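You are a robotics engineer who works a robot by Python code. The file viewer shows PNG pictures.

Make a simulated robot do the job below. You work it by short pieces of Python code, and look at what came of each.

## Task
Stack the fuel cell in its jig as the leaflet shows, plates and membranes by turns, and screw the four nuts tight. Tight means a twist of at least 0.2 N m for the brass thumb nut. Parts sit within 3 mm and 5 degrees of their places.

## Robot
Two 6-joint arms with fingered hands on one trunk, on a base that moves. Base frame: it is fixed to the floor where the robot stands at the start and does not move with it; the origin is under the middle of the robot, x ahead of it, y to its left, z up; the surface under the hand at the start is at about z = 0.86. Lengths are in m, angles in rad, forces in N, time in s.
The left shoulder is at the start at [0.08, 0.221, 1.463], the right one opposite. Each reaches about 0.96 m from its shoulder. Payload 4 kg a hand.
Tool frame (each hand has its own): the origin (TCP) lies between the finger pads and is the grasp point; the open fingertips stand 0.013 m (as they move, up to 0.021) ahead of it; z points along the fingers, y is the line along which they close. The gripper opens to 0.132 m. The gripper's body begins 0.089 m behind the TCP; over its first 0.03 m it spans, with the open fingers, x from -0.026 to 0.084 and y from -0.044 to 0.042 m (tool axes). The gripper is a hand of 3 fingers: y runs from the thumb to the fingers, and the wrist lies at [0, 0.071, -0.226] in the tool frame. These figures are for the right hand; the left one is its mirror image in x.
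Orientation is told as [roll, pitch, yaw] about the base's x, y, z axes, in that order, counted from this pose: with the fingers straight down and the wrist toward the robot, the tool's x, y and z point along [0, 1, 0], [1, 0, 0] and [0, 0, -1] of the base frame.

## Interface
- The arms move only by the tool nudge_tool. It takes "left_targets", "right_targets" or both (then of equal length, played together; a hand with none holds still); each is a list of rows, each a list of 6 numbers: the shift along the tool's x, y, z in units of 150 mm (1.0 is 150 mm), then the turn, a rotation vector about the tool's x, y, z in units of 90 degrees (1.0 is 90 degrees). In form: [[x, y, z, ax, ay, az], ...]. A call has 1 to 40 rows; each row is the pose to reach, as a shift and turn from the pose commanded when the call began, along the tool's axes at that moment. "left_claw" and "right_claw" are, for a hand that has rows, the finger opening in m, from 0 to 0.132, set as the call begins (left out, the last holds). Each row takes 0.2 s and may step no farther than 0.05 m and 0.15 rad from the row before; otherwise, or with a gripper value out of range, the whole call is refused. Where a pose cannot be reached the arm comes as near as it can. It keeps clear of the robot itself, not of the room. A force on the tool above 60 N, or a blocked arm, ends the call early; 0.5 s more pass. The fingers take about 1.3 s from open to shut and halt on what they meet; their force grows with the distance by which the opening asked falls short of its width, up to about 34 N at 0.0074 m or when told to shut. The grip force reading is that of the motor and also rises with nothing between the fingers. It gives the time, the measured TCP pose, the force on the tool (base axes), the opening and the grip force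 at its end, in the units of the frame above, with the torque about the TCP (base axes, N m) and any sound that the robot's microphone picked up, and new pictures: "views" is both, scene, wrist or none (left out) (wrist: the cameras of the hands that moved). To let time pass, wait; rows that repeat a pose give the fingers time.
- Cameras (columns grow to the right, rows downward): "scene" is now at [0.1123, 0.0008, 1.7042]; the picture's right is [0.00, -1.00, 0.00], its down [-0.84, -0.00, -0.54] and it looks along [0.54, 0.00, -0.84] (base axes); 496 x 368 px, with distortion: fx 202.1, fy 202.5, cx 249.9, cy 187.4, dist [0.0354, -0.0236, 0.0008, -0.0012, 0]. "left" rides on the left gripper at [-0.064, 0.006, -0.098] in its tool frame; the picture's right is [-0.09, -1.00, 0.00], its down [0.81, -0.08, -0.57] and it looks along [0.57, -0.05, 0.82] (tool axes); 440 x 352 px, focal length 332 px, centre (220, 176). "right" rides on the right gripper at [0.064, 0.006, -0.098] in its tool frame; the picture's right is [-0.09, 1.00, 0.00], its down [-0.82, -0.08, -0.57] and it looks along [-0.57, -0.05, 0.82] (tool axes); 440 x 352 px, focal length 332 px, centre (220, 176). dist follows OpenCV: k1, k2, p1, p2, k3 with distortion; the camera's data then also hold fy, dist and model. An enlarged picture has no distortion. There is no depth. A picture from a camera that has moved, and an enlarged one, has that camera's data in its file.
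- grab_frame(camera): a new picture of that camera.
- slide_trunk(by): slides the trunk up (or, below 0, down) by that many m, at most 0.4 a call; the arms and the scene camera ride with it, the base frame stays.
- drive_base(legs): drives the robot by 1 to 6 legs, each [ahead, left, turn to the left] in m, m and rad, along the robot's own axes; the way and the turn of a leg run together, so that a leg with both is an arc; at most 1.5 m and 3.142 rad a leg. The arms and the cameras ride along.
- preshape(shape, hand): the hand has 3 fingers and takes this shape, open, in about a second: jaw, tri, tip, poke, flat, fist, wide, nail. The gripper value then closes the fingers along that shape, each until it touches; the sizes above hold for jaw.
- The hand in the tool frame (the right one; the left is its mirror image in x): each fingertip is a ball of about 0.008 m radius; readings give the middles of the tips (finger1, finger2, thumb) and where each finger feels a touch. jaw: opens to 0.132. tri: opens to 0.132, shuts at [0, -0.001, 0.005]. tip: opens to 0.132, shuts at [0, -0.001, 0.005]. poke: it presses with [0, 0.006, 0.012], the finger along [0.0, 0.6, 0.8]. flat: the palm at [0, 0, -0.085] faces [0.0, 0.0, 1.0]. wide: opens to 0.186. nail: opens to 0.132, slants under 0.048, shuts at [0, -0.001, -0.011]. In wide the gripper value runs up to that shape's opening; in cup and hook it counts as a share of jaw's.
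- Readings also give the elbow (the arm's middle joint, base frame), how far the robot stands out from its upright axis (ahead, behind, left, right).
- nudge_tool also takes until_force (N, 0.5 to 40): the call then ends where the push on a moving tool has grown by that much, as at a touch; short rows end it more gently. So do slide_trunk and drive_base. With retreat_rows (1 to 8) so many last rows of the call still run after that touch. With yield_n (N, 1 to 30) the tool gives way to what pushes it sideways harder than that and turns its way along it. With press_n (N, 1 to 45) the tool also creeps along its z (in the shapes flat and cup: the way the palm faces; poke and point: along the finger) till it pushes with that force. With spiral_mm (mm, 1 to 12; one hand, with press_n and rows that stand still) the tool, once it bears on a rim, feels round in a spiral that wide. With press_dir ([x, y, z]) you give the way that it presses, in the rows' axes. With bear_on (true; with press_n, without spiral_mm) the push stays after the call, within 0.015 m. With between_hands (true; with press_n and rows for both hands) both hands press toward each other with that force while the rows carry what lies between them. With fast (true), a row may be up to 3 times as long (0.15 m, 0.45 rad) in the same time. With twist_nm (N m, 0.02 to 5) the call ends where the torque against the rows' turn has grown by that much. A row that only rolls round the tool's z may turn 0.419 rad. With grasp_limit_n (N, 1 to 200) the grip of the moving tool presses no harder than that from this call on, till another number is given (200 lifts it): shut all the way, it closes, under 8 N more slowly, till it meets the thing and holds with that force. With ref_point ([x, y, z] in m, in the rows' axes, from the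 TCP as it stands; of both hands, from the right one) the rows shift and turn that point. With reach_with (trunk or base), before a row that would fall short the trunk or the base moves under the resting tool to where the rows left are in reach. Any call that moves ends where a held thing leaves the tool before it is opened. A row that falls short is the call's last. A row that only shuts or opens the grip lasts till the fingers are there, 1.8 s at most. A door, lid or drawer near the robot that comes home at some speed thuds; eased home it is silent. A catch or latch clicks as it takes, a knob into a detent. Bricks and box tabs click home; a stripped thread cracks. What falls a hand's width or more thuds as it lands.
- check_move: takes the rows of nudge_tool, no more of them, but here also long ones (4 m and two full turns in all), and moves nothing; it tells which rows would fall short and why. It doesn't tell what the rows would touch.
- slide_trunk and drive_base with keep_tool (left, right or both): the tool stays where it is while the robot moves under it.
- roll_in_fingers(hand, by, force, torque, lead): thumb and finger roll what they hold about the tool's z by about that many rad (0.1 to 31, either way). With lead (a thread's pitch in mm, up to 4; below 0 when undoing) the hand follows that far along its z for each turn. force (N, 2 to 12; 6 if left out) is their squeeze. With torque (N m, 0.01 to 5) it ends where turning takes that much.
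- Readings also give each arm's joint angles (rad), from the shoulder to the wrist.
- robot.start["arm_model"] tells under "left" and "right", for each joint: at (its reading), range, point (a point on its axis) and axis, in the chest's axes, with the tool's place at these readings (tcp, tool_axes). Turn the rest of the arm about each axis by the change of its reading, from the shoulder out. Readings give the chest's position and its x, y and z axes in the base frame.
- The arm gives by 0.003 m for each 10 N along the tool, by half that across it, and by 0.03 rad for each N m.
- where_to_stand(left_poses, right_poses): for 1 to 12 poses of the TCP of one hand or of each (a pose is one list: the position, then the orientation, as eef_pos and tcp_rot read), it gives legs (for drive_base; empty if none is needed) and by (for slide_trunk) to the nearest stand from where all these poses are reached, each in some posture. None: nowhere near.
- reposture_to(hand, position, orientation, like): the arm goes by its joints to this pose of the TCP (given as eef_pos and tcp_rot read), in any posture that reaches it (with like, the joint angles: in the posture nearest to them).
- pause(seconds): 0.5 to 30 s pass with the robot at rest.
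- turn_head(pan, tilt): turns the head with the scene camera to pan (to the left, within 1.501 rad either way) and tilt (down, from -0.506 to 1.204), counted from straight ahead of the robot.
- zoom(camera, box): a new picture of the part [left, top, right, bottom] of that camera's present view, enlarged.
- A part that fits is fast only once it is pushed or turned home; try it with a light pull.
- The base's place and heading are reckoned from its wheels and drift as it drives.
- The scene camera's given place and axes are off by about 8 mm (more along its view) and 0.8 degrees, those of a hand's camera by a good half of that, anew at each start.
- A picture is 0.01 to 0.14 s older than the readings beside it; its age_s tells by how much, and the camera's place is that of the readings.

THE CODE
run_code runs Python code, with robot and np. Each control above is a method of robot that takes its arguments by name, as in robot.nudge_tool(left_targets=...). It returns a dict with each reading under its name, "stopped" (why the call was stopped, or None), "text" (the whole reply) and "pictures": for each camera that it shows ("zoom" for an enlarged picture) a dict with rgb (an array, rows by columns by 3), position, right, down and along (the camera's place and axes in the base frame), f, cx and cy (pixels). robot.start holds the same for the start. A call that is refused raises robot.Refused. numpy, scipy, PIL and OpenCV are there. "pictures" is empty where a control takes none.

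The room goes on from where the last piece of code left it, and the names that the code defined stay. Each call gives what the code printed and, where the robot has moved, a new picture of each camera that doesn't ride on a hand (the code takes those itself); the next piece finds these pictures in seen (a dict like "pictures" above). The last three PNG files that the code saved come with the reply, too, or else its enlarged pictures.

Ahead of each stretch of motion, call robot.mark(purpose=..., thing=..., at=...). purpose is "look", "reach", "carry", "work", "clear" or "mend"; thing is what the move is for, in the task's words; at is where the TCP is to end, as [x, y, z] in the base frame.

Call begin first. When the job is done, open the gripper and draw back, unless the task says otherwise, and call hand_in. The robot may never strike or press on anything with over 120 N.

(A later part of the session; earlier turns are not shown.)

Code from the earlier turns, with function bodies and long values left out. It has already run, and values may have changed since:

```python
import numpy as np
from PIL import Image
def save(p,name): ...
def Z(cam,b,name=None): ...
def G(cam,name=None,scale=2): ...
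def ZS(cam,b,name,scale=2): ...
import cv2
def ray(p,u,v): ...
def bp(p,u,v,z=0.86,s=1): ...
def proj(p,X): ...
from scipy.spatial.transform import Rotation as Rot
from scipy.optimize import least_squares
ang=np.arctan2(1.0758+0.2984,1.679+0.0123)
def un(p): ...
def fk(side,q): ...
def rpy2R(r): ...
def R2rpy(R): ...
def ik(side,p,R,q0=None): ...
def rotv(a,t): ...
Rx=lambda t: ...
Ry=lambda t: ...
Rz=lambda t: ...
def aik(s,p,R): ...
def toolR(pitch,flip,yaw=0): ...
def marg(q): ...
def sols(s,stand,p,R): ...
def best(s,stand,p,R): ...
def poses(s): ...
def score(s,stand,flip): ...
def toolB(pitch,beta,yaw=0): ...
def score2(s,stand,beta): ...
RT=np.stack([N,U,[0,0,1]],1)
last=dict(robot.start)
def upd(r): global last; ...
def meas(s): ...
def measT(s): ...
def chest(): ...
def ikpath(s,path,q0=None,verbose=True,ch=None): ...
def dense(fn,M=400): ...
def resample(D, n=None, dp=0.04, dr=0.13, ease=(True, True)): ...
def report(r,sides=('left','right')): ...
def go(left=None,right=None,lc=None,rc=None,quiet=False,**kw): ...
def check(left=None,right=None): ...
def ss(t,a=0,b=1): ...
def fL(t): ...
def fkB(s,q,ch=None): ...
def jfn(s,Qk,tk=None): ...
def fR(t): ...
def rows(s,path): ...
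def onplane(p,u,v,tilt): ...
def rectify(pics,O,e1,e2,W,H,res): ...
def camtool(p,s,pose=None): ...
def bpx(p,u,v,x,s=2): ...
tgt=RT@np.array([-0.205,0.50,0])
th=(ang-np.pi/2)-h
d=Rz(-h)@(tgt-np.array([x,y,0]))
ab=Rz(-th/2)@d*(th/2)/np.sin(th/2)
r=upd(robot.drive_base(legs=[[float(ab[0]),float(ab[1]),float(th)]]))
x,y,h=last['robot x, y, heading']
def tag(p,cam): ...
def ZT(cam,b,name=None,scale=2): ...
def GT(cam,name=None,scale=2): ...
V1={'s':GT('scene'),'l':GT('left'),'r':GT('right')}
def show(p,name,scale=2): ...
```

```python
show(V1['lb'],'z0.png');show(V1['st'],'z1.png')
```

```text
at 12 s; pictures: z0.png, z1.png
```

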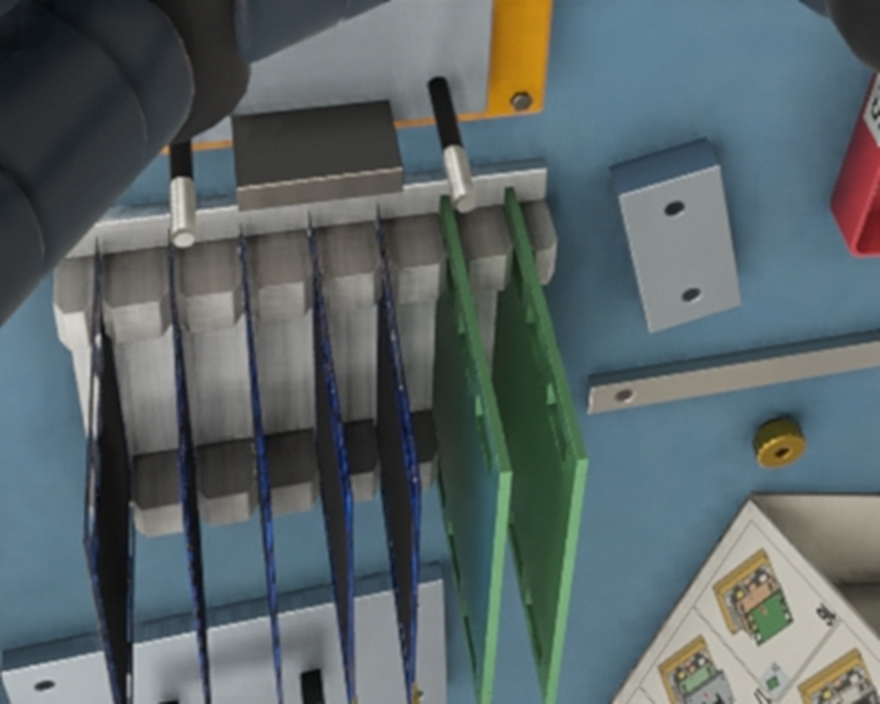

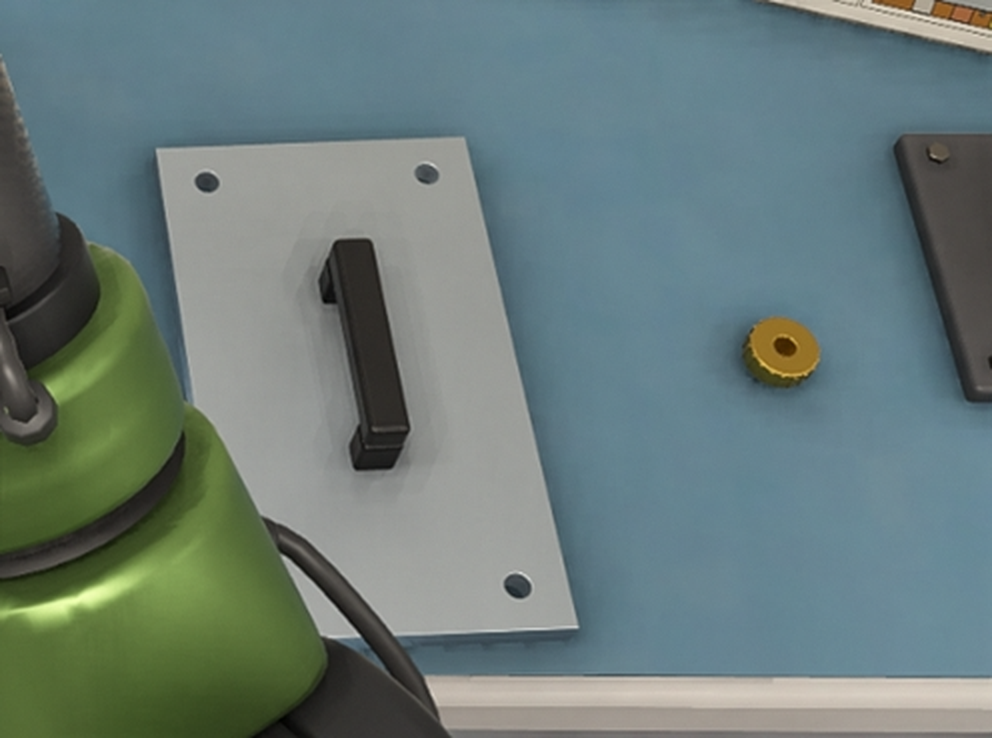

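```python
robot.mark(purpose='reach',thing='first green insulator plate',at=list(RT@np.array([0.39,0.53,1.08])))
r=upd(robot.slide_trunk(by=-0.12))
CMD={s:meas(s) for s in('left','right')};report(r)
print(last['chest position'])
V2={'s':GT('scene'),'l':GT('left','l0.png'),'r':GT('right','r0.png')}
V2['sj']=ZT('scene',[137,150,220,212],'z0.png')
```

```text
left T [0.3857 1.0319 1.0815] err mm [0. 0. 0.] rot [0. 0. 0.] gap 0.0171 grip 0.2 F [-0.1 -0.8  0.9] q [ 0.67  0.6   0.    1.82  0.53 -1.58  2.72]
right T [0.3873 0.5309 1.0814] err mm [0. 0. 0.] rot [0. 0. 0.] gap 0.0162 grip 0.1 F [ 0.5 -1.   0. ] q [-0.57  0.52  0.    1.96 -0.45 -1.59 -2.8 ]
clock: 13.7
[0.2569, 0.4758, 1.3433]
at 14 s; pictures: scene, l0.png, r0.png, z0.png
```

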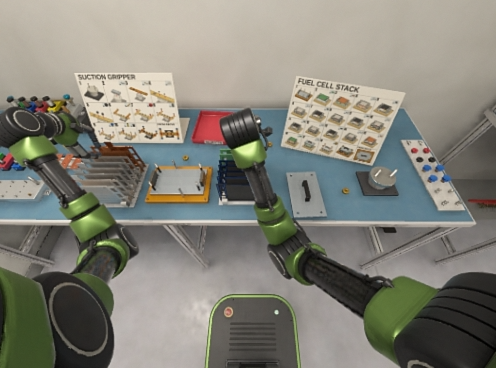

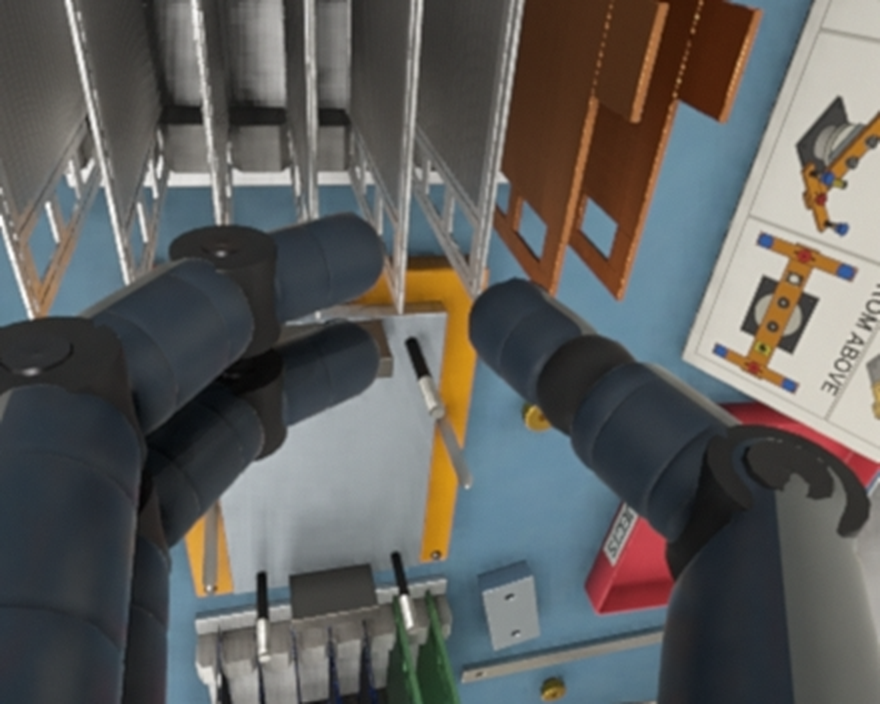

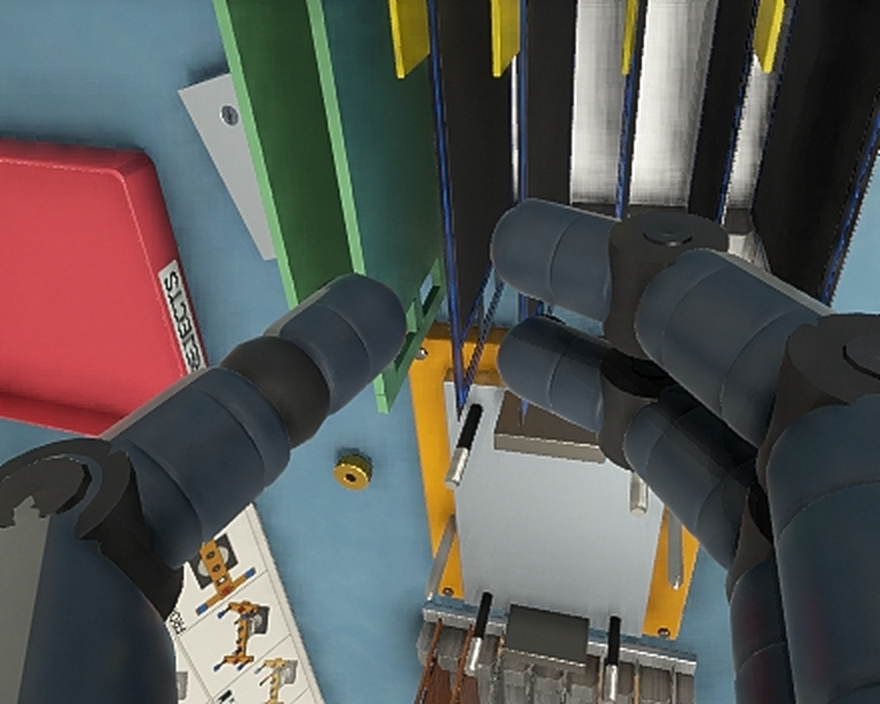

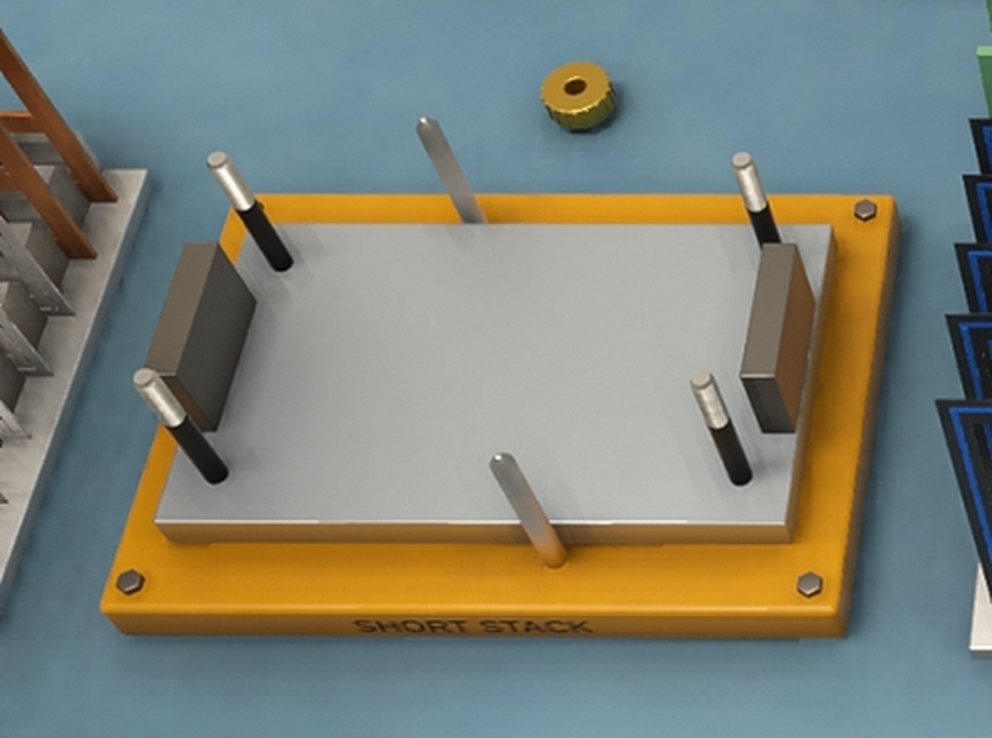

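```python
V2['lj']=ZT('left',[90,195,285,351],'z0.png')
V2['rj']=ZT('right',[160,165,380,341],'z1.png')
V2['sl']=ZT('scene',[70,140,153,202],'z2.png')
V2['sr']=ZT('scene',[207,146,290,208]);V2['lt']=ZT('left',[170,0,400,184]);V2['rt']=ZT('right',[80,0,420,272])
```

```text
at 14 s; pictures: z0.png, z1.png, z2.png
```

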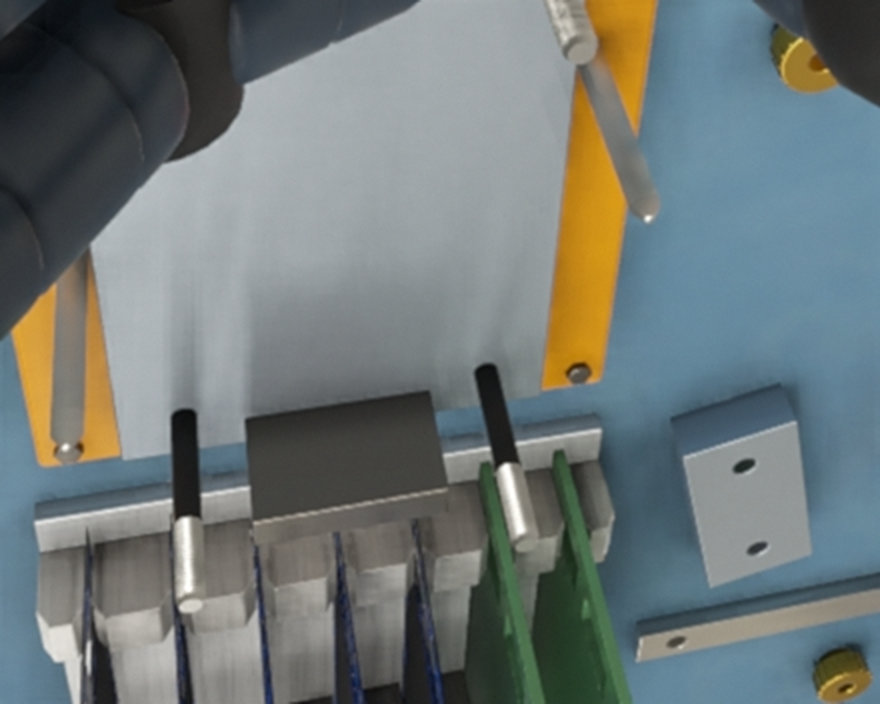

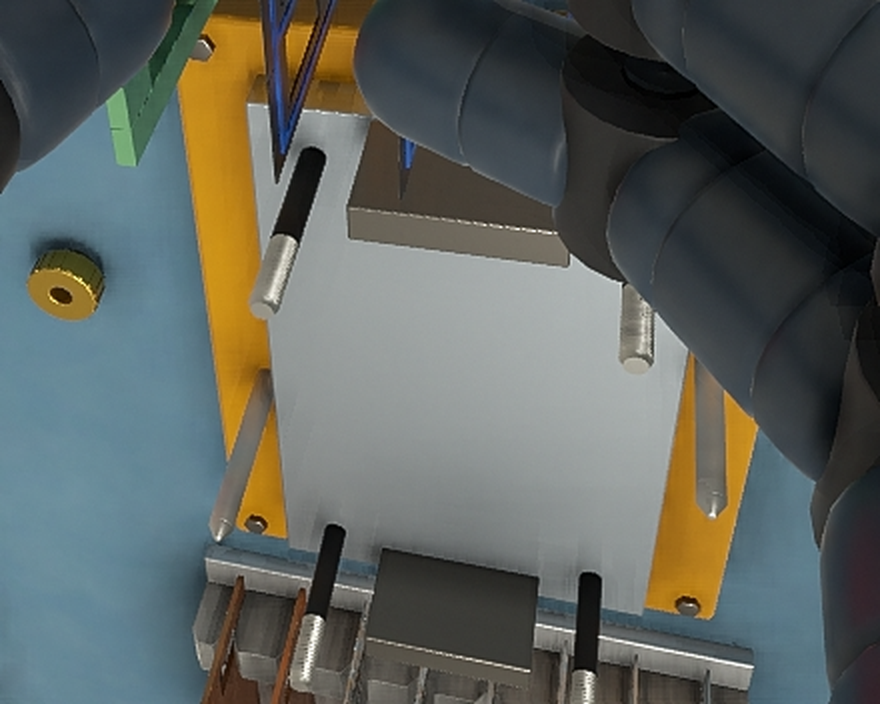

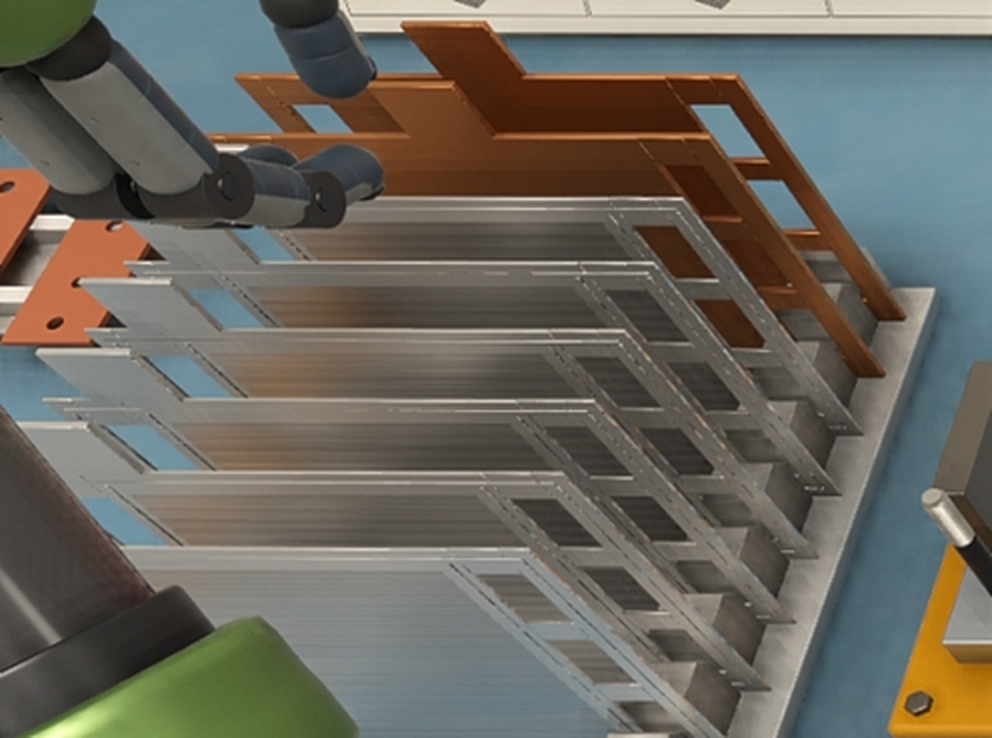

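```python
for nm,V in(('V1',V1),('V2',V2)):
    for k in('l','r'):
        c=camtool(V[k],V[k]['cam'],V[k]['pose']);print(nm,k,c['position'],c['right'],c['along'])
OBS=[]
def add(p,d,s=2,sig=1.5):
    for k,(u,v) in d.items(): OBS.append((p,k,(u+.5)/s-.5,(v+.5)/s-.5,sig/s))
add(V1['sj'],dict(rBL=(233,182),rBR=(701,183),rFL=(176,386),rFR=(670,389),pB=(417,144),pF=(492,459),bFL=(157,559),bFR=(763,561),bBR=(807,210),eFL=(180,507),eFR=(744,508),eBR=(779,230),nut1=(543,92),LtB=(233,256),LtF=(200,378),LbF=(231,422),LbB=(264,302),RtB=(721,257),RoB=(749,257),RtF=(704,378),RbF=(718,423),g2L=(919,36),g1L=(913,95)))
add(V2['sj'],dict(rBL=(217,159),rBR=(742,159),rFL=(144,376),rFR=(701,379),pB=(425,122),pF=(498,458),bFL=(129,580),bFR=(809,582),bBR=(865,208),eFL=(154,521),eFR=(788,524),eBR=(832,226),nut1=(575,87),LtB=(217,244),LtF=(172,373),LbF=(214,431),LbB=(256,301),RtB=(764,244),RoB=(794,244),RtF=(742,376),RbF=(760,432)))
add(V2['rj'],dict(rBR=(261,311),rFR=(636,365),rBL=(299,684),pB=(220,541),pF=(712,516),bBL=(256,524),bFL=(687,606),eBR=(248,103),eFL=(643,613),nut1=(61,295),RoB=(348,208),RtB=(349,238),RtF=(568,266),LbB=(383,548),LbF=(539,577),LtB=(368,638),LtF=(532,670),g1L=(126,165)))
add(V2['lj'],dict(rBL=(581,49),rBR=(524,544),rFR=(190,605),pB=(648,218),pF=(67,452),bBR=(579,372),eFR=(121,458),RbF=(246,419),RbB=(430,392),RtF=(253,522),RtB=(447,489),h1=(744,465),h2=(757,548),nut2=(845,689)))
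add(V1['rb'],dict(rBL=(274,241),rFL=(584,290),pB=(191,62),bBL=(214,106),bFL=(700,178),LbB=(361,115),LbF=(536,139),LtB=(345,198),LtF=(529,227),c2R=(102,502),c1R=(185,516)))
add(V1['ra'],dict(nut1=(75,690),g2L=(89,476),g1L=(181,480),eBR=(232,508)))
add(V1['la'],dict(bFL=(212,315),bBL=(603,309),bBR=(573,696),rBL=(551,443),pB=(597,560),eFL=(258,347),s1R=(96,277),s2R=(202,277),s3R=(302,277),s4R=(398,276),s5R=(490,275),s6R=(579,275),c1R=(664,273),c2R=(744,272)))
add(V1['lb'],dict(rFR=(182,240),rBR=(465,204),bBR=(521,101),RbF=(232,116),RbB=(389,100),RtF=(238,188),RtB=(402,168),h1=(674,208),h2=(691,294),nut2=(782,453),g2L=(582,460),g1L=(505,472)))
add(V2['sl'],dict(s1R=(528,549),s2R=(557,473),s3R=(594,401),s4R=(624,330),s5R=(654,263),s6R=(682,198),c1R=(711,135),c2R=(738,75),bFL=(918,703),rFL=(932,497),c2tR=(486,23),c1tR=(454,83),c2rR=(524,76),c1rR=(494,135)))
add(V1['sl'],dict(s1R=(551,532),s2R=(577,462),s3R=(603,394),s4R=(626,329),s5R=(649,267),s6R=(672,205),c1R=(696,146),c2R=(716,90),bFL=(875,645),rFL=(894,471),rBL=(951,266),c2tR=(496,48),c1tR=(470,104),c2rR=(527,90),c1rR=(502,146)))
add(V2['l'],dict(c1tR=(636,122),c2tR=(724,122),c2R=(620,298),c1rR=(596,100),c2rR=(680,100)),sig=2)
add(V1['la'],dict(c1tR=(718,40),c2tR=(816,44)))
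add(V1['r'],dict(h2=(324,59),h1=(360,149)),sig=1.5)
add(V2['r'],dict(h1=(229,115)),sig=1.5)
CAL={c:np.zeros(6) for c in('scene','left','right')}
def cal(p,x=None,extra=None):
    x=CAL[p['cam']] if x is None else x
    if extra is not None: x=x+extra
    Rc=np.stack([p['right'],p['down'],p['along']],1);u_,_,v_=np.linalg.svd(Rc);Rc=u_@v_
    R2=Rc@Rot.from_rotvec(x[3:]).as_matrix();q=dict(p)
    q['position']=np.array(p['position'])+Rc@x[:3];q['right'],q['down'],q['along']=R2.T
    return q
def tri(lst):
    A=np.zeros((3,3));b=np.zeros(3)
    for o,d in lst:
        M=np.eye(3)-np.outer(d,d);A+=M;b+=M@o
    return np.linalg.solve(A,b)
TIP=[]  # (pic, tool-frame point, u, v, sigma)
for p,tips,px in((V2['r'],'right',[(540,243),(540,358),(360,320)]),(V2['l'],'left',[(339,258),(338,361),(513,324)])):
    for t,(u,v) in zip(last[tips+'_fingertips'],px): TIP.append((p,np.array(t),(u+.5)/2-.5,(v+.5)/2-.5,2.5))
def BA(verbose=True):
    global LM
    names=sorted({o[1] for o in OBS});names=[n for n in names if sum(o[1]==n for o in OBS)>1];ix={n:i for i,n in enumerate(names)}
    ob=[o for o in OBS if o[1] in ix]
    key=lambda p:(p['cam'],)+tuple(np.round(p['position'],4))
    poses_=sorted({key(o[0]) for o in ob}|{key(t[0]) for t in TIP});pi={k:i for i,k in enumerate(poses_)}
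    X0=np.array([tri([ray(cal(o[0]),o[2],o[3]) for o in ob if o[1]==n]) for n in names])
    cams=['scene','left','right'];nP=len(poses_)
    grp={}
    for o in ob: grp.setdefault(id(o[0]),[]).append(o)
    pri=np.r_[[.005,.005,.008,.009,.009,.009],[.003,.003,.004,.005,.005,.005]*2]
    def f(x,det=False):
        C=x[:18].reshape(3,6);E=x[18:18+6*nP].reshape(-1,6);X=x[18+6*nP:].reshape(-1,3);r=[];D=[]
        for g in grp.values():
            p=g[0][0];q=cal(p,C[cams.index(p['cam'])],E[pi[key(p)]])
            uv=proj(q,X[[ix[o[1]] for o in g]]);e=(uv-np.array([[o[2],o[3]] for o in g]))/np.array([[o[4]] for o in g]);r.append(e.ravel())
            if det: D+=[(p['cam'],o[1],ee.round(1)) for o,ee in zip(g,e) if np.abs(ee).max()>2]
        for p,t,u,v,s in TIP:
            q=cal(p,C[cams.index(p['cam'])],E[pi[key(p)]]);pp,R=p['pose'];e=(proj(q,pp+R@t)-[u,v])/s;r.append(e)
            if det: D.append(('tip',p['cam'],e.round(1)))
        r.append(x[:18]/pri);r.append((E/np.array([.0005]*3+[.001]*3)).ravel())
        return D if det else np.concatenate(r)
    s=least_squares(f,np.r_[np.concatenate([CAL[c] for c in cams]),np.zeros(6*nP),X0.ravel()],x_scale=0.001,loss='soft_l1')
    for i,c in enumerate(cams):CAL[c]=s.x[6*i:6*i+6]
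    X=s.x[18+6*nP:].reshape(-1,3);LM={n:RT.T@X[ix[n]] for n in names}
    cov=np.linalg.inv(s.jac.T@s.jac);sd=np.sqrt(np.diag(cov))[18+6*nP:].reshape(-1,3)
    if verbose:
        print('rms',np.sqrt(np.mean(s.fun**2)),CAL);print(f(s.x,True));print(s.x[18:18+6*nP].reshape(-1,6))
        for n in names: print(n,LM[n],(sd[ix[n]]*1000).round(1))
BA()
```

```text
V1 l [-0.0628  0.0047 -0.0976] [-0.0938 -0.9955 -0.0015] [ 0.5738 -0.0552  0.8172]
V1 r [ 0.0627  0.0045 -0.0984] [-0.0924  0.9957  0.0013] [-0.571  -0.0541  0.8192]
V2 l [-0.064   0.0058 -0.0982] [-0.0927 -0.9957 -0.0003] [ 0.5724 -0.0536  0.8183]
V2 r [ 0.0628  0.0065 -0.0994] [-0.0923  0.9957 -0.001 ] [-0.5715 -0.0522  0.8189]
rms 3.1526104138317863 {'scene': array([-0.0018, -0.011 ,  0.0022,  0.0009, -0.0077,  0.0021]), 'left': array([ 0.0023, -0.0011, -0.0051, -0.0028, -0.0008,  0.0049]), 'right': array([-0.0029, -0.0011,  0.0035, -0.005 ,  0.0027,  0.0017])}
[('left', 'eFR', array([2.1, 0.5])), ('left', 'h1', array([ 3.7, 11.3])), ('right', 'h1', array([-13. , -54.7])), ('right', 'h1', array([18.6,  4. ])), ('tip', 'right', array([-0.4, -0.4])), ('tip', 'right', array([0.4, 0.2])), ('tip', 'right', array([-0.2,  0.2])), ('tip', 'left', array([ 0.5, -1. ])), ('tip', 'left', array([0.2, 0.1])), ('tip', 'left', array([-0.4,  0.4]))]
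[[-0.0004 -0.0006 -0.0003  0.0002 -0.0008  0.0011]
 [ 0.0005  0.0005  0.0002 -0.0003  0.0008 -0.0007]
 [ 0.      0.0001 -0.0002 -0.      0.0004 -0.0002]
 [-0.0001 -0.0002  0.0003 -0.0001 -0.0003  0.0003]
 [-0.0001 -0.     -0.     -0.0001 -0.0003  0.0001]
 [ 0.0001 -0.      0.      0.0002  0.0002 -0.0001]]
LbB [0.4166 0.9008 0.8933] [1.4 1.2 1.4]
LbF [0.3613 0.901  0.8932] [1.3 1.3 1.4]
LtB [0.4158 0.9007 0.9282] [1.3 1.1 1.4]
LtF [0.3608 0.9003 0.9287] [1.3 1.2 1.5]
RbB [0.4166 0.7117 0.8955] [2.5 2.6 2.9]
RbF [0.3615 0.7119 0.895 ] [1.2 1.  1.3]
RoB [0.4159 0.7007 0.929 ] [1.3 0.9 1.4]
RtB [0.416  0.7113 0.9289] [1.1 0.9 1.2]
RtF [0.3612 0.7111 0.9289] [1.2 0.9 1.2]
bBL [0.4691 0.9207 0.8803] [1.4 1.3 1.4]
bBR [0.4692 0.691  0.8818] [1.3 1.1 1.4]
bFL [0.309  0.9212 0.8806] [1.2 1.3 1.3]
bFR [0.3075 0.69   0.8856] [ 5.5  2.8 10.1]
c1R [0.4566 0.9813 0.996 ] [1.1 1.1 1.5]
c1rR [0.4551 1.0521 0.9978] [1.3 1.3 1.7]
c1tR [0.4563 1.0525 1.0205] [1.2 1.2 1.7]
c2R [0.4833 0.9815 0.9962] [1.1 1.1 1.5]
c2rR [0.4826 1.0526 0.997 ] [1.5 1.3 1.8]
c2tR [0.4837 1.0527 1.0199] [1.2 1.2 1.7]
eBR [0.4515 0.6988 0.8938] [1.4 1.  1.5]
eFL [0.3252 0.9122 0.8926] [1.2 1.3 1.3]
eFR [0.3257 0.6982 0.8924] [1.3 1.1 1.3]
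g1L [0.4423 0.6306 0.998 ] [1.1 0.7 1.4]
g2L [0.4693 0.6306 0.9985] [1.1 0.9 1.5]
h1 [0.558  0.5683 0.8483] [3.4 5.3 4. ]
h2 [0.5555 0.5566 0.8786] [1.5 1.5 1.9]
nut1 [0.5356 0.8137 0.8734] [1.7 1.2 1.7]
nut2 [0.6234 0.416  0.8764] [4.  6.7 4.3]
pB [0.4577 0.8328 0.9445] [1.1 1.  1.2]
pF [0.3188 0.7785 0.9452] [1.1 1.  1.2]
rBL [0.4337 0.8961 0.952 ] [1.  1.1 1.3]
rBR [0.4335 0.7163 0.9533] [1.1 0.9 1.2]
rFL [0.3437 0.8956 0.9522] [1.2 1.1 1.4]
rFR [0.3433 0.7163 0.9531] [1.1 0.9 1.2]
s1R [0.2936 0.9815 0.9968] [1.  1.3 1.5]
s2R [0.3206 0.9817 0.9974] [1.  1.2 1.5]
s3R [0.3477 0.9811 0.9969] [1.  1.2 1.5]
s4R [0.3747 0.9813 0.9971] [1.  1.2 1.5]
s5R [0.4017 0.9814 0.9969] [1.1 1.2 1.5]
s6R [0.4289 0.9813 0.9971] [1.1 1.1 1.5]
at 14 s; pictures: none, as the robot has not moved
```

```python
OBS[:]=[o for o in OBS if o[1] not in('h1','h2')]
BA(False);print(CAL)
def bpT(p,u,v,axis,val,s=2):
    o,d=ray(cal(p),(u+.5)/s-.5,(v+.5)/s-.5);o=RT.T@o;d=RT.T@d;return o+d*(val-o[axis])/d[axis]
def prT(p,X,s=2): return (proj(cal(p),np.asarray(X)@RT.T)+.5)*s-.5
for k in('c1R','c2R','c1tR','c2tR','s1R','s2R','s3R','s4R','s5R','s6R','g1L','g2L','rBL','rBR','rFL','rFR','pB','pF','eFL','eFR','eBR','LtB','RtB','nut1'):print(k,LM[k])
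for nm,p,n,L in(('c2',V2['sl'],LM['c2R'][0],[(402,23),(486,23),(235,75),(738,75),(903,318)]),('c2',V1['sl'],LM['c2R'][0],[(421,48),(496,48),(270,90),(716,90),(847,284)]),('c1',V1['sl'],LM['c1R'][0],[(394,104),(470,104),(242,146),(696,146),(831,337)]),
  ('s4',V2['sl'],LM['s4R'][0],[(79,280),(171,280),(222,330),(86,329),(624,330),(817,557)]),('s3',V2['sl'],LM['s3R'][0],[(36,350),(131,350),(184,400),(43,399),(594,401),(795,622)]),('s6',V1['sl'],LM['s6R'][0],[(215,164),(293,164),(328,204),(672,205),(815,392)])):
    print(nm,[bpT(p,u,v,0,n) for u,v in L])
show(V2['sr'],'z0.png');show(V2['rt'],'z1.png');show(V2['lt'],'z2.png')
```

```text
{'scene': array([-0.0018, -0.0107,  0.0017,  0.0012, -0.0078,  0.0026]), 'left': array([ 0.0023, -0.001 , -0.0056, -0.0022, -0.0003,  0.0056]), 'right': array([-0.0029, -0.0011,  0.0033, -0.0052,  0.0023,  0.0021])}
c1R [0.4567 0.9815 0.9962]
c2R [0.4834 0.9817 0.9964]
c1tR [0.4564 1.0527 1.0208]
c2tR [0.4838 1.053  1.0202]
s1R [0.2937 0.9818 0.9971]
s2R [0.3206 0.9819 0.9976]
s3R [0.3477 0.9814 0.9971]
s4R [0.3747 0.9816 0.9974]
s5R [0.4018 0.9816 0.9972]
s6R [0.429  0.9816 0.9973]
g1L [0.4424 0.6308 0.998 ]
g2L [0.4693 0.6308 0.9985]
rBL [0.4338 0.8963 0.9522]
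rBR [0.4336 0.7165 0.9533]
rFL [0.3438 0.8959 0.9524]
rFR [0.3433 0.7164 0.9531]
pB [0.4578 0.833  0.9447]
pF [0.3188 0.7787 0.9453]
eFL [0.3253 0.9125 0.8927]
eFR [0.3257 0.6984 0.8924]
eBR [0.4517 0.699  0.8938]
LtB [0.4159 0.9009 0.9284]
RtB [0.4161 0.7115 0.929 ]
nut1 [0.5358 0.814  0.8734]
c2 [array([0.4834, 1.0807, 1.0203]), array([0.4834, 1.053 , 1.0204]), array([0.4834, 1.152 , 0.9961]), array([0.4834, 0.9817, 0.9968]), array([0.4834, 0.9827, 0.867 ])]
c2 [array([0.4834, 1.0802, 1.0206]), array([0.4834, 1.0522, 1.0207]), array([0.4834, 1.1513, 0.9957]), array([0.4834, 0.9811, 0.9965]), array([0.4834, 0.9825, 0.8668])]
c1 [array([0.4567, 1.0803, 1.021 ]), array([0.4567, 1.0524, 1.0212]), array([0.4567, 1.1514, 0.9958]), array([0.4567, 0.9807, 0.9967]), array([0.4567, 0.9823, 0.8668])]
s4 [array([0.3747, 1.1357, 1.0206]), array([0.3747, 1.1074, 1.0208]), array([0.3747, 1.1083, 0.9965]), array([0.3747, 1.1508, 0.9967]), array([0.3747, 0.9818, 0.9973]), array([0.3747, 0.9819, 0.8679])]
s3 [array([0.3477, 1.1355, 1.021 ]), array([0.3477, 1.1069, 1.0212]), array([0.3477, 1.1081, 0.9964]), array([0.3477, 1.1514, 0.9966]), array([0.3477, 0.9818, 0.9968]), array([0.3477, 0.9813, 0.8678])]
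s6 [array([0.429 , 1.1347, 1.0212]), array([0.429 , 1.1064, 1.0214]), array([0.429 , 1.1078, 0.9973]), array([0.429 , 0.9811, 0.9974]), array([0.429 , 0.9811, 0.868 ])]
at 14 s; pictures: z0.png, z1.png, z2.png
```

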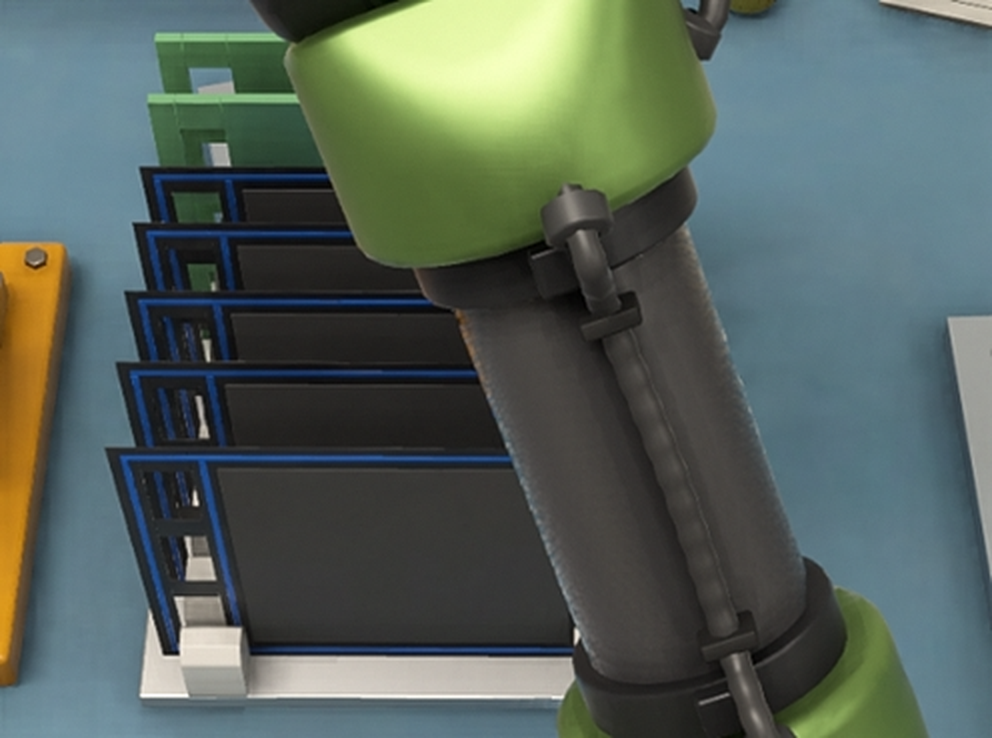

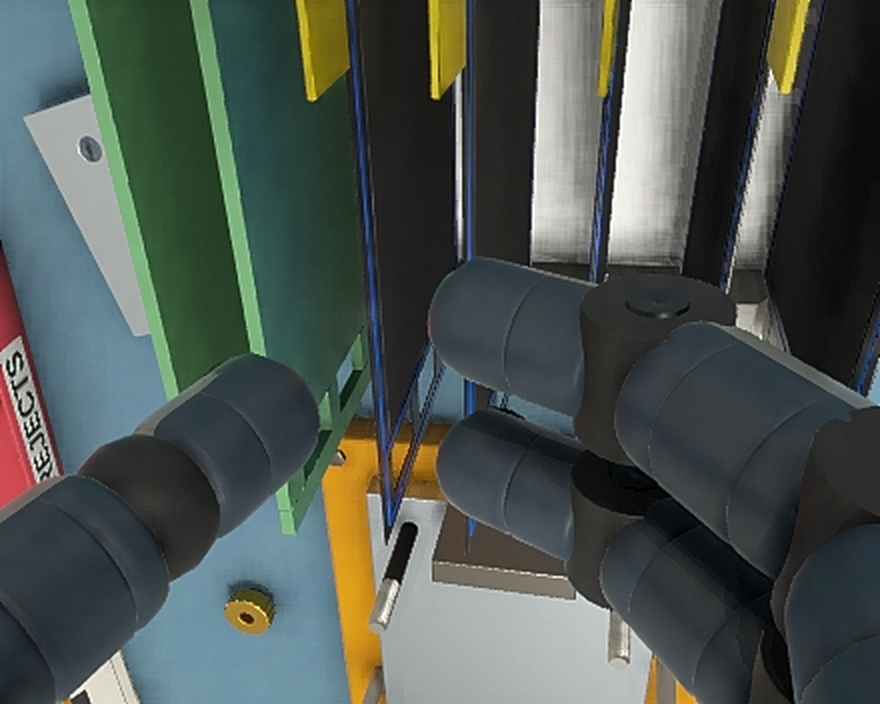

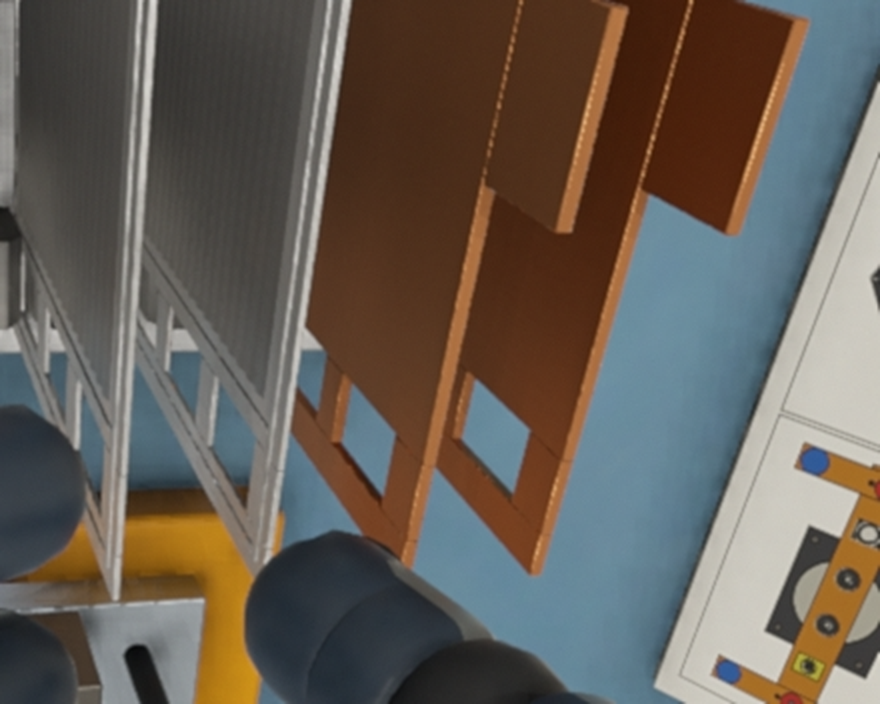

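```python
print('ytab',[bpT(V2['rt'],u,v,2,1.0215) for u,v in[(311,100),(436,98),(603,95),(785,92)]])
print('mem',[bpT(V2['sr'],u,v,2,0.998) for u,v in[(105,449),(116,363),(124,292),(133,224),(140,167),(148,97),(155,36)]])
print('green t',[bpT(V2['rj'],u,v,2,0.998) for u,v in[(117,164),(136,166)]])
print('cu t',[bpT(V2['lt'],u,v,2,1.0208) for u,v in[(556,231),(572,233)]])
print('pin',[bpT(V2['rj'],u,v,1,0.7787) for u,v in[(696,460),(725,460)]],'rod',[bpT(V2['rj'],u,v,1,0.7164) for u,v in[(620,330),(654,330)]],'sleeve',[bpT(V2['lj'],u,v,1,0.7164) for u,v in[(172,470),(199,470),(174,560),(203,560)]])
print('orange',[bpT(V2['sj'],u,v,2,0.878) for u,v in[(101,608),(836,612),(894,197)]],[bpT(V2['sj'],u,v,0,0.2985) for u,v in[(470,610),(470,635)]])
def TB(p,R): return RT@np.asarray(p,float),RT@R
GO=np.array([0,-0.0005,0.0045])   # pinch point in the tool frame
def pinch(Gp,pitch,beta=0,yaw=0):
    R=toolB(pitch,beta,yaw);return TB(np.asarray(Gp,float)-R@GO,R)
def blend(A,B,wp,wr):
    return A[0]+(B[0]-A[0])*wp if np.ndim(wp)==0 else A[0]+RT@((RT.T@(B[0]-A[0]))*wp),Rot.from_rotvec(wr*Rot.from_matrix(B[1]@A[1].T).as_rotvec()).as_matrix()@A[1]
def line(s,B,**k):
    A=CMD[s];return resample(dense(lambda t:blend(A,B,t,t),100),**k)
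A=CMD['right'];B=pinch([0.4693,0.5518,1.012],0.3)
PR=resample(dense(lambda t:blend(A,B,np.array([ss(t,0,0.8),ss(t,0,0.8),0.3*t+0.7*ss(t,0.35,1)]),t)),dp=0.03,dr=0.11)
A=CMD['left'];B=pinch([0.4566,1.0665,1.045],-0.2)
PL=resample(dense(lambda t:blend(A,B,np.array([ss(t,0,0.8),ss(t,0,0.8),0.3*t+0.7*ss(t,0.35,1)]),t)),n=len(PR))
ikpath('right',PR);ikpath('left',PL);check(PL,PR);print([RT.T@p for p,R in PR])
```

```text
ytab [array([0.4127, 0.505 , 1.0215]), array([0.3903, 0.505 , 1.0215]), array([0.3628, 0.505 , 1.0215]), array([0.3357, 0.505 , 1.0215])]
mem [array([0.305 , 0.6315, 0.998 ]), array([0.3363, 0.6313, 0.998 ]), array([0.3632, 0.6316, 0.998 ]), array([0.3901, 0.6313, 0.998 ]), array([0.4135, 0.6313, 0.998 ]), array([0.4432, 0.6315, 0.998 ]), array([0.4702, 0.6317, 0.998 ])]
green t [array([0.4442, 0.6311, 0.998 ]), array([0.4403, 0.631 , 0.998 ])]
cu t [array([0.4538, 1.0536, 1.0208]), array([0.4564, 1.0534, 1.0208])]
pin [array([0.3224, 0.7787, 0.9287]), array([0.315 , 0.7787, 0.9272])] rod [array([0.347 , 0.7164, 0.9433]), array([0.3392, 0.7164, 0.9418])] sleeve [array([0.3391, 0.7164, 0.9105]), array([0.3465, 0.7164, 0.912 ]), array([0.3387, 0.7164, 0.9385]), array([0.3463, 0.7164, 0.94  ])]
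orange [array([0.3001, 0.93  , 0.878 ]), array([0.3002, 0.6819, 0.878 ]), array([0.4776, 0.6821, 0.878 ])] [array([0.2985, 0.804 , 0.8809]), array([0.2985, 0.8095, 0.8633])]
right rows 7 min margins [1.32 1.2  9.   0.66 2.44 0.36 0.2 ] max step [0.03 0.11 0.   0.21 0.06 0.04 0.02] end [-0.42  0.96  0.    0.99 -0.16 -1.58 -2.75]
left rows 7 min margins [1.21 1.41 9.   0.81 2.34 0.45 0.3 ] max step [0.01 0.04 0.   0.08 0.01 0.04 0.02] end [ 0.62  0.75  0.    1.42  0.49 -1.39  2.62]
every row is in reach
left fingertips at the last pose, as now bent (base frame): [[1.114, 0.338, 1.041], [1.095, 0.323, 1.041], [1.125, 0.305, 1.048]]
right fingertips at the last pose, as now bent (base frame): [[0.704, -0.01, 1.016], [0.723, 0.005, 1.016], [0.734, -0.027, 1.007]]
[array([0.39  , 0.5316, 1.0797]), array([0.4066, 0.5358, 1.0765]), array([0.4344, 0.5428, 1.0707]), array([0.458 , 0.5487, 1.0538]), array([0.4701, 0.5518, 1.0309]), array([0.4702, 0.5518, 1.0191]), array([0.4702, 0.5518, 1.0164])]
at 14 s; pictures: scene
```

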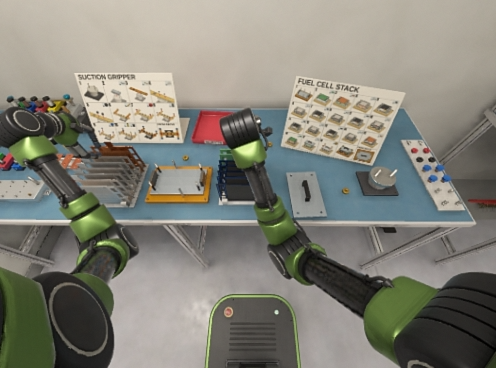

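```python
robot.mark(purpose='reach',thing='first green insulator plate',at=list(PR[-1][0]))
r=go(PL,PR,lc=0.011,rc=0.011)
CT={'left':[],'right':[]}
for V in(V1,V2):
    for k,s in(('l','left'),('r','right')): CT[s].append(camtool(V[k],s,V[k]['pose']))
def camlog(p):
    CT[p['cam']].append({k:v for k,v in camtool(p,p['cam'],p['pose']).items() if k!='rgb'})
def tcpcam(p):
    s=p['cam'];t=np.mean([c['position'] for c in CT[s]],0);Rm=Rot.from_matrix([np.stack([c['right'],c['down'],c['along']],1) for c in CT[s]]).mean().as_matrix()
    Rc=Rot.from_matrix(np.stack([p['right'],p['down'],p['along']],1)).as_matrix();R=Rc@Rm.T
    return np.array(p['position'])-R@t,R
def errcam(p):
    pp,R=tcpcam(p);s=p['cam'];print(s,'cam-derived err mm',(RT.T@(pp-CMD[s][0])*1000).round(1),(RT.T@Rot.from_matrix(R@CMD[s][1].T).as_rotvec()).round(4))
def draw(p,polys,name,s=2,col=(255,0,0),pts=None):
    im=np.array(Image.fromarray(np.asarray(p['rgb']).astype(np.uint8)).resize((p['rgb'].shape[1]*s,p['rgb'].shape[0]*s),Image.LANCZOS))
    for P in polys:
        P=np.asarray(P,float);P=np.concatenate([np.linspace(a,b,8) for a,b in zip(P[:-1],P[1:])])
        q=cal(p);ok=((P@RT.T-q['position'])@q['along'])>0.01
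        uv=prT(p,P[ok],s)
        if len(uv)>1: cv2.polylines(im,[np.round(uv*8).astype(np.int32)],False,col,1,cv2.LINE_AA,3)
    if pts is not None:
        for X in pts:
            u,v=prT(p,X,s);cv2.drawMarker(im,(int(round(u)),int(round(v))),(0,255,255),cv2.MARKER_CROSS,12,1)
    Image.fromarray(im).save(name)
def outline(E,th,tab=None,yaw=0,roll=0,w=0):
    Rp=Rz(yaw)@Rx(roll)@Ry(-th);L=[(-.085,0),(.085,0),(.085,.13)]
    if tab is not None: L+=[(tab+.014,.13),(tab+.014,.154),(tab-.014,.154),(tab-.014,.13)]
    L+=[(-.085,.13),(-.085,0)]
    return np.array([np.asarray(E)+Rp@np.array([w,b,a]) for b,a in L])
def tipsT(s):
    p,R=measT(s);return [p+R@np.array(t) for t in last[s+'_fingertips']]
V3={'l':GT('left'),'r':GT('right')}
for k in 'lr': camlog(V3[k]);errcam(V3[k])
draw(V3['r'],[outline([0.4693,0.546,0.868],0),outline([0.4424,0.546,0.868],0)],'r0.png',pts=tipsT('right'))
draw(V3['l'],[outline([0.4566,1.0665,0.867],0,0),outline([0.4835,1.0665,0.867],0,0)],'l0.png',pts=tipsT('left'))
print(tipsT('right'),tipsT('left'))
```

```text
left T [0.4542 1.0673 1.0477] err mm [-1.   0.8 -1.6] rot [ 0.001  0.003 -0.003] gap 0.0121 grip 0.0 F [ 0.3 -0.5 -0.9] q [ 0.63  0.74  0.    1.46  0.49 -1.42  2.63]
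right T [0.4678 0.5513 1.0158] err mm [-2.3 -0.5 -0.6] rot [-0.002  0.     0.   ] gap 0.0101 grip 0.1 F [-0.5  0.4  0. ] q [-0.43  0.93  0.    1.06 -0.16 -1.62 -2.75]
clock: 15.6 | left joints allow a turn about the tool's z of: [1.222, -0.349] | right joints allow a turn about the tool's z of: [1.047, -0.175]
left cam-derived err mm [-0.1  0.8 -0.1] [ 0.0019  0.0018 -0.0016]
right cam-derived err mm [-1.7 -0.3 -0.5] [-0.001   0.0004  0.0009]
[array([0.4541, 0.5389, 1.0145]), array([0.4538, 0.564 , 1.016 ]), array([0.4806, 0.5512, 1.0083])] [array([0.4425, 1.0782, 1.0405]), array([0.4423, 1.0553, 1.0402]), array([0.4689, 1.0669, 1.0467])]
at 16 s; pictures: scene, r0.png, l0.png
```

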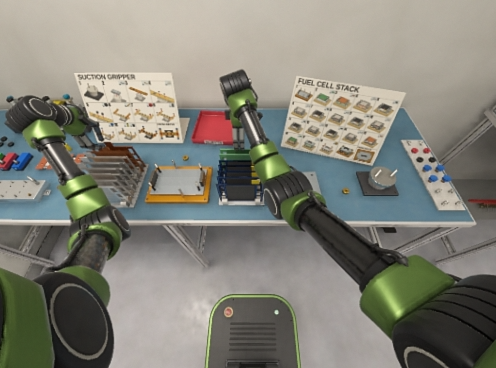

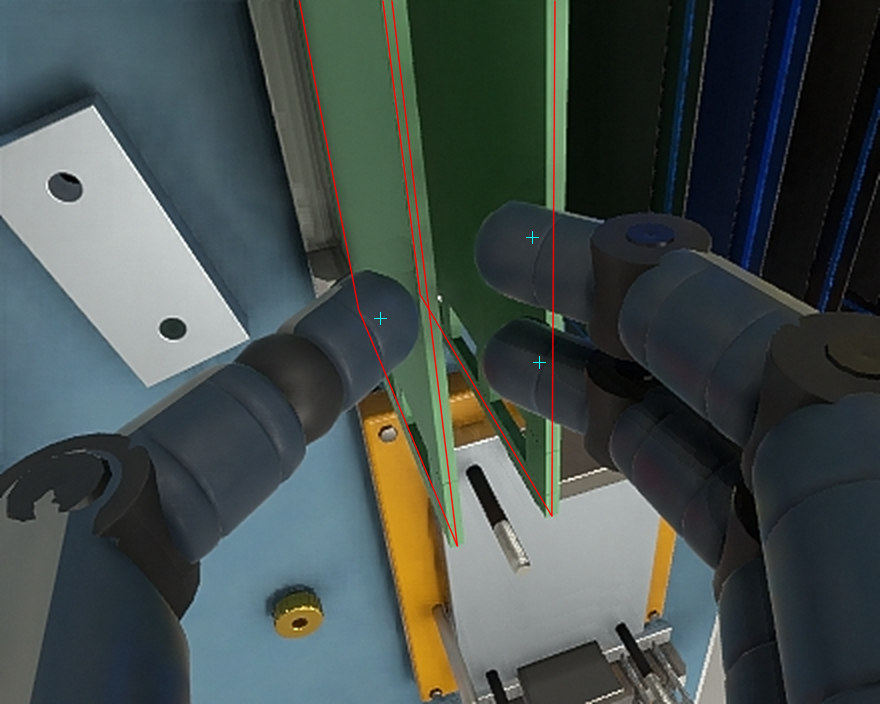

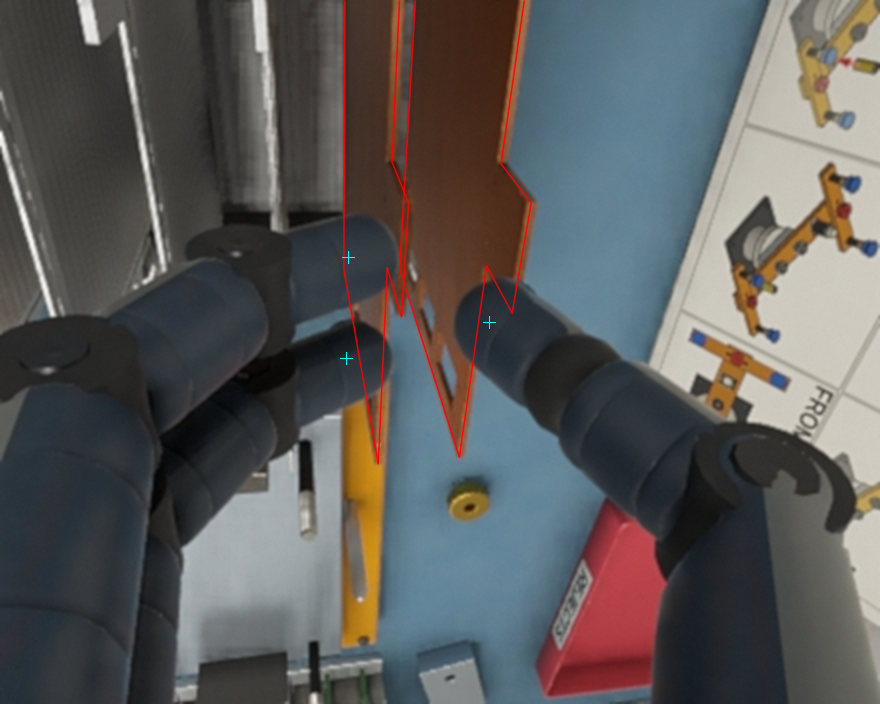

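```python
def rebase(p,w=1.0):
    s=p['cam'];pp,R=tcpcam(p);CMD[s]=blend(CMD[s],(pp,R),w,w)
rebase(V3['r']);rebase(V3['l'])
B=pinch([0.4693,0.5518,0.9875],0.3)
robot.mark(purpose='reach',thing='first green insulator plate',at=list(B[0]))
r=go(right=line('right',B,dp=0.008),until_force=3)
p=GT('right');camlog(p);errcam(p);print(tipsT('right'))
draw(p,[outline([0.4693,0.546,0.868],0),outline([0.4424,0.546,0.868],0)],'r0.png',pts=tipsT('right'))
```

```text
right T [0.4718 0.5537 0.9918] err mm [ 1.7  1.9 -0.1] rot [-0.004  0.     0.001] gap 0.0101 grip 0.0 F [-0.3 -0.  -1.2] q [-0.43  0.92  0.    1.01 -0.16 -1.56 -2.74]
clock: 17.1 | right joints allow a turn about the tool's z of: [0.873, -0.175]
right cam-derived err mm [ 0.4  0.9 -0.1] [-0.0027  0.0003  0.0009]
[array([0.4581, 0.5413, 0.9905]), array([0.4578, 0.5664, 0.992 ]), array([0.4846, 0.5536, 0.9843])]
at 17 s; pictures: scene, r0.png
```

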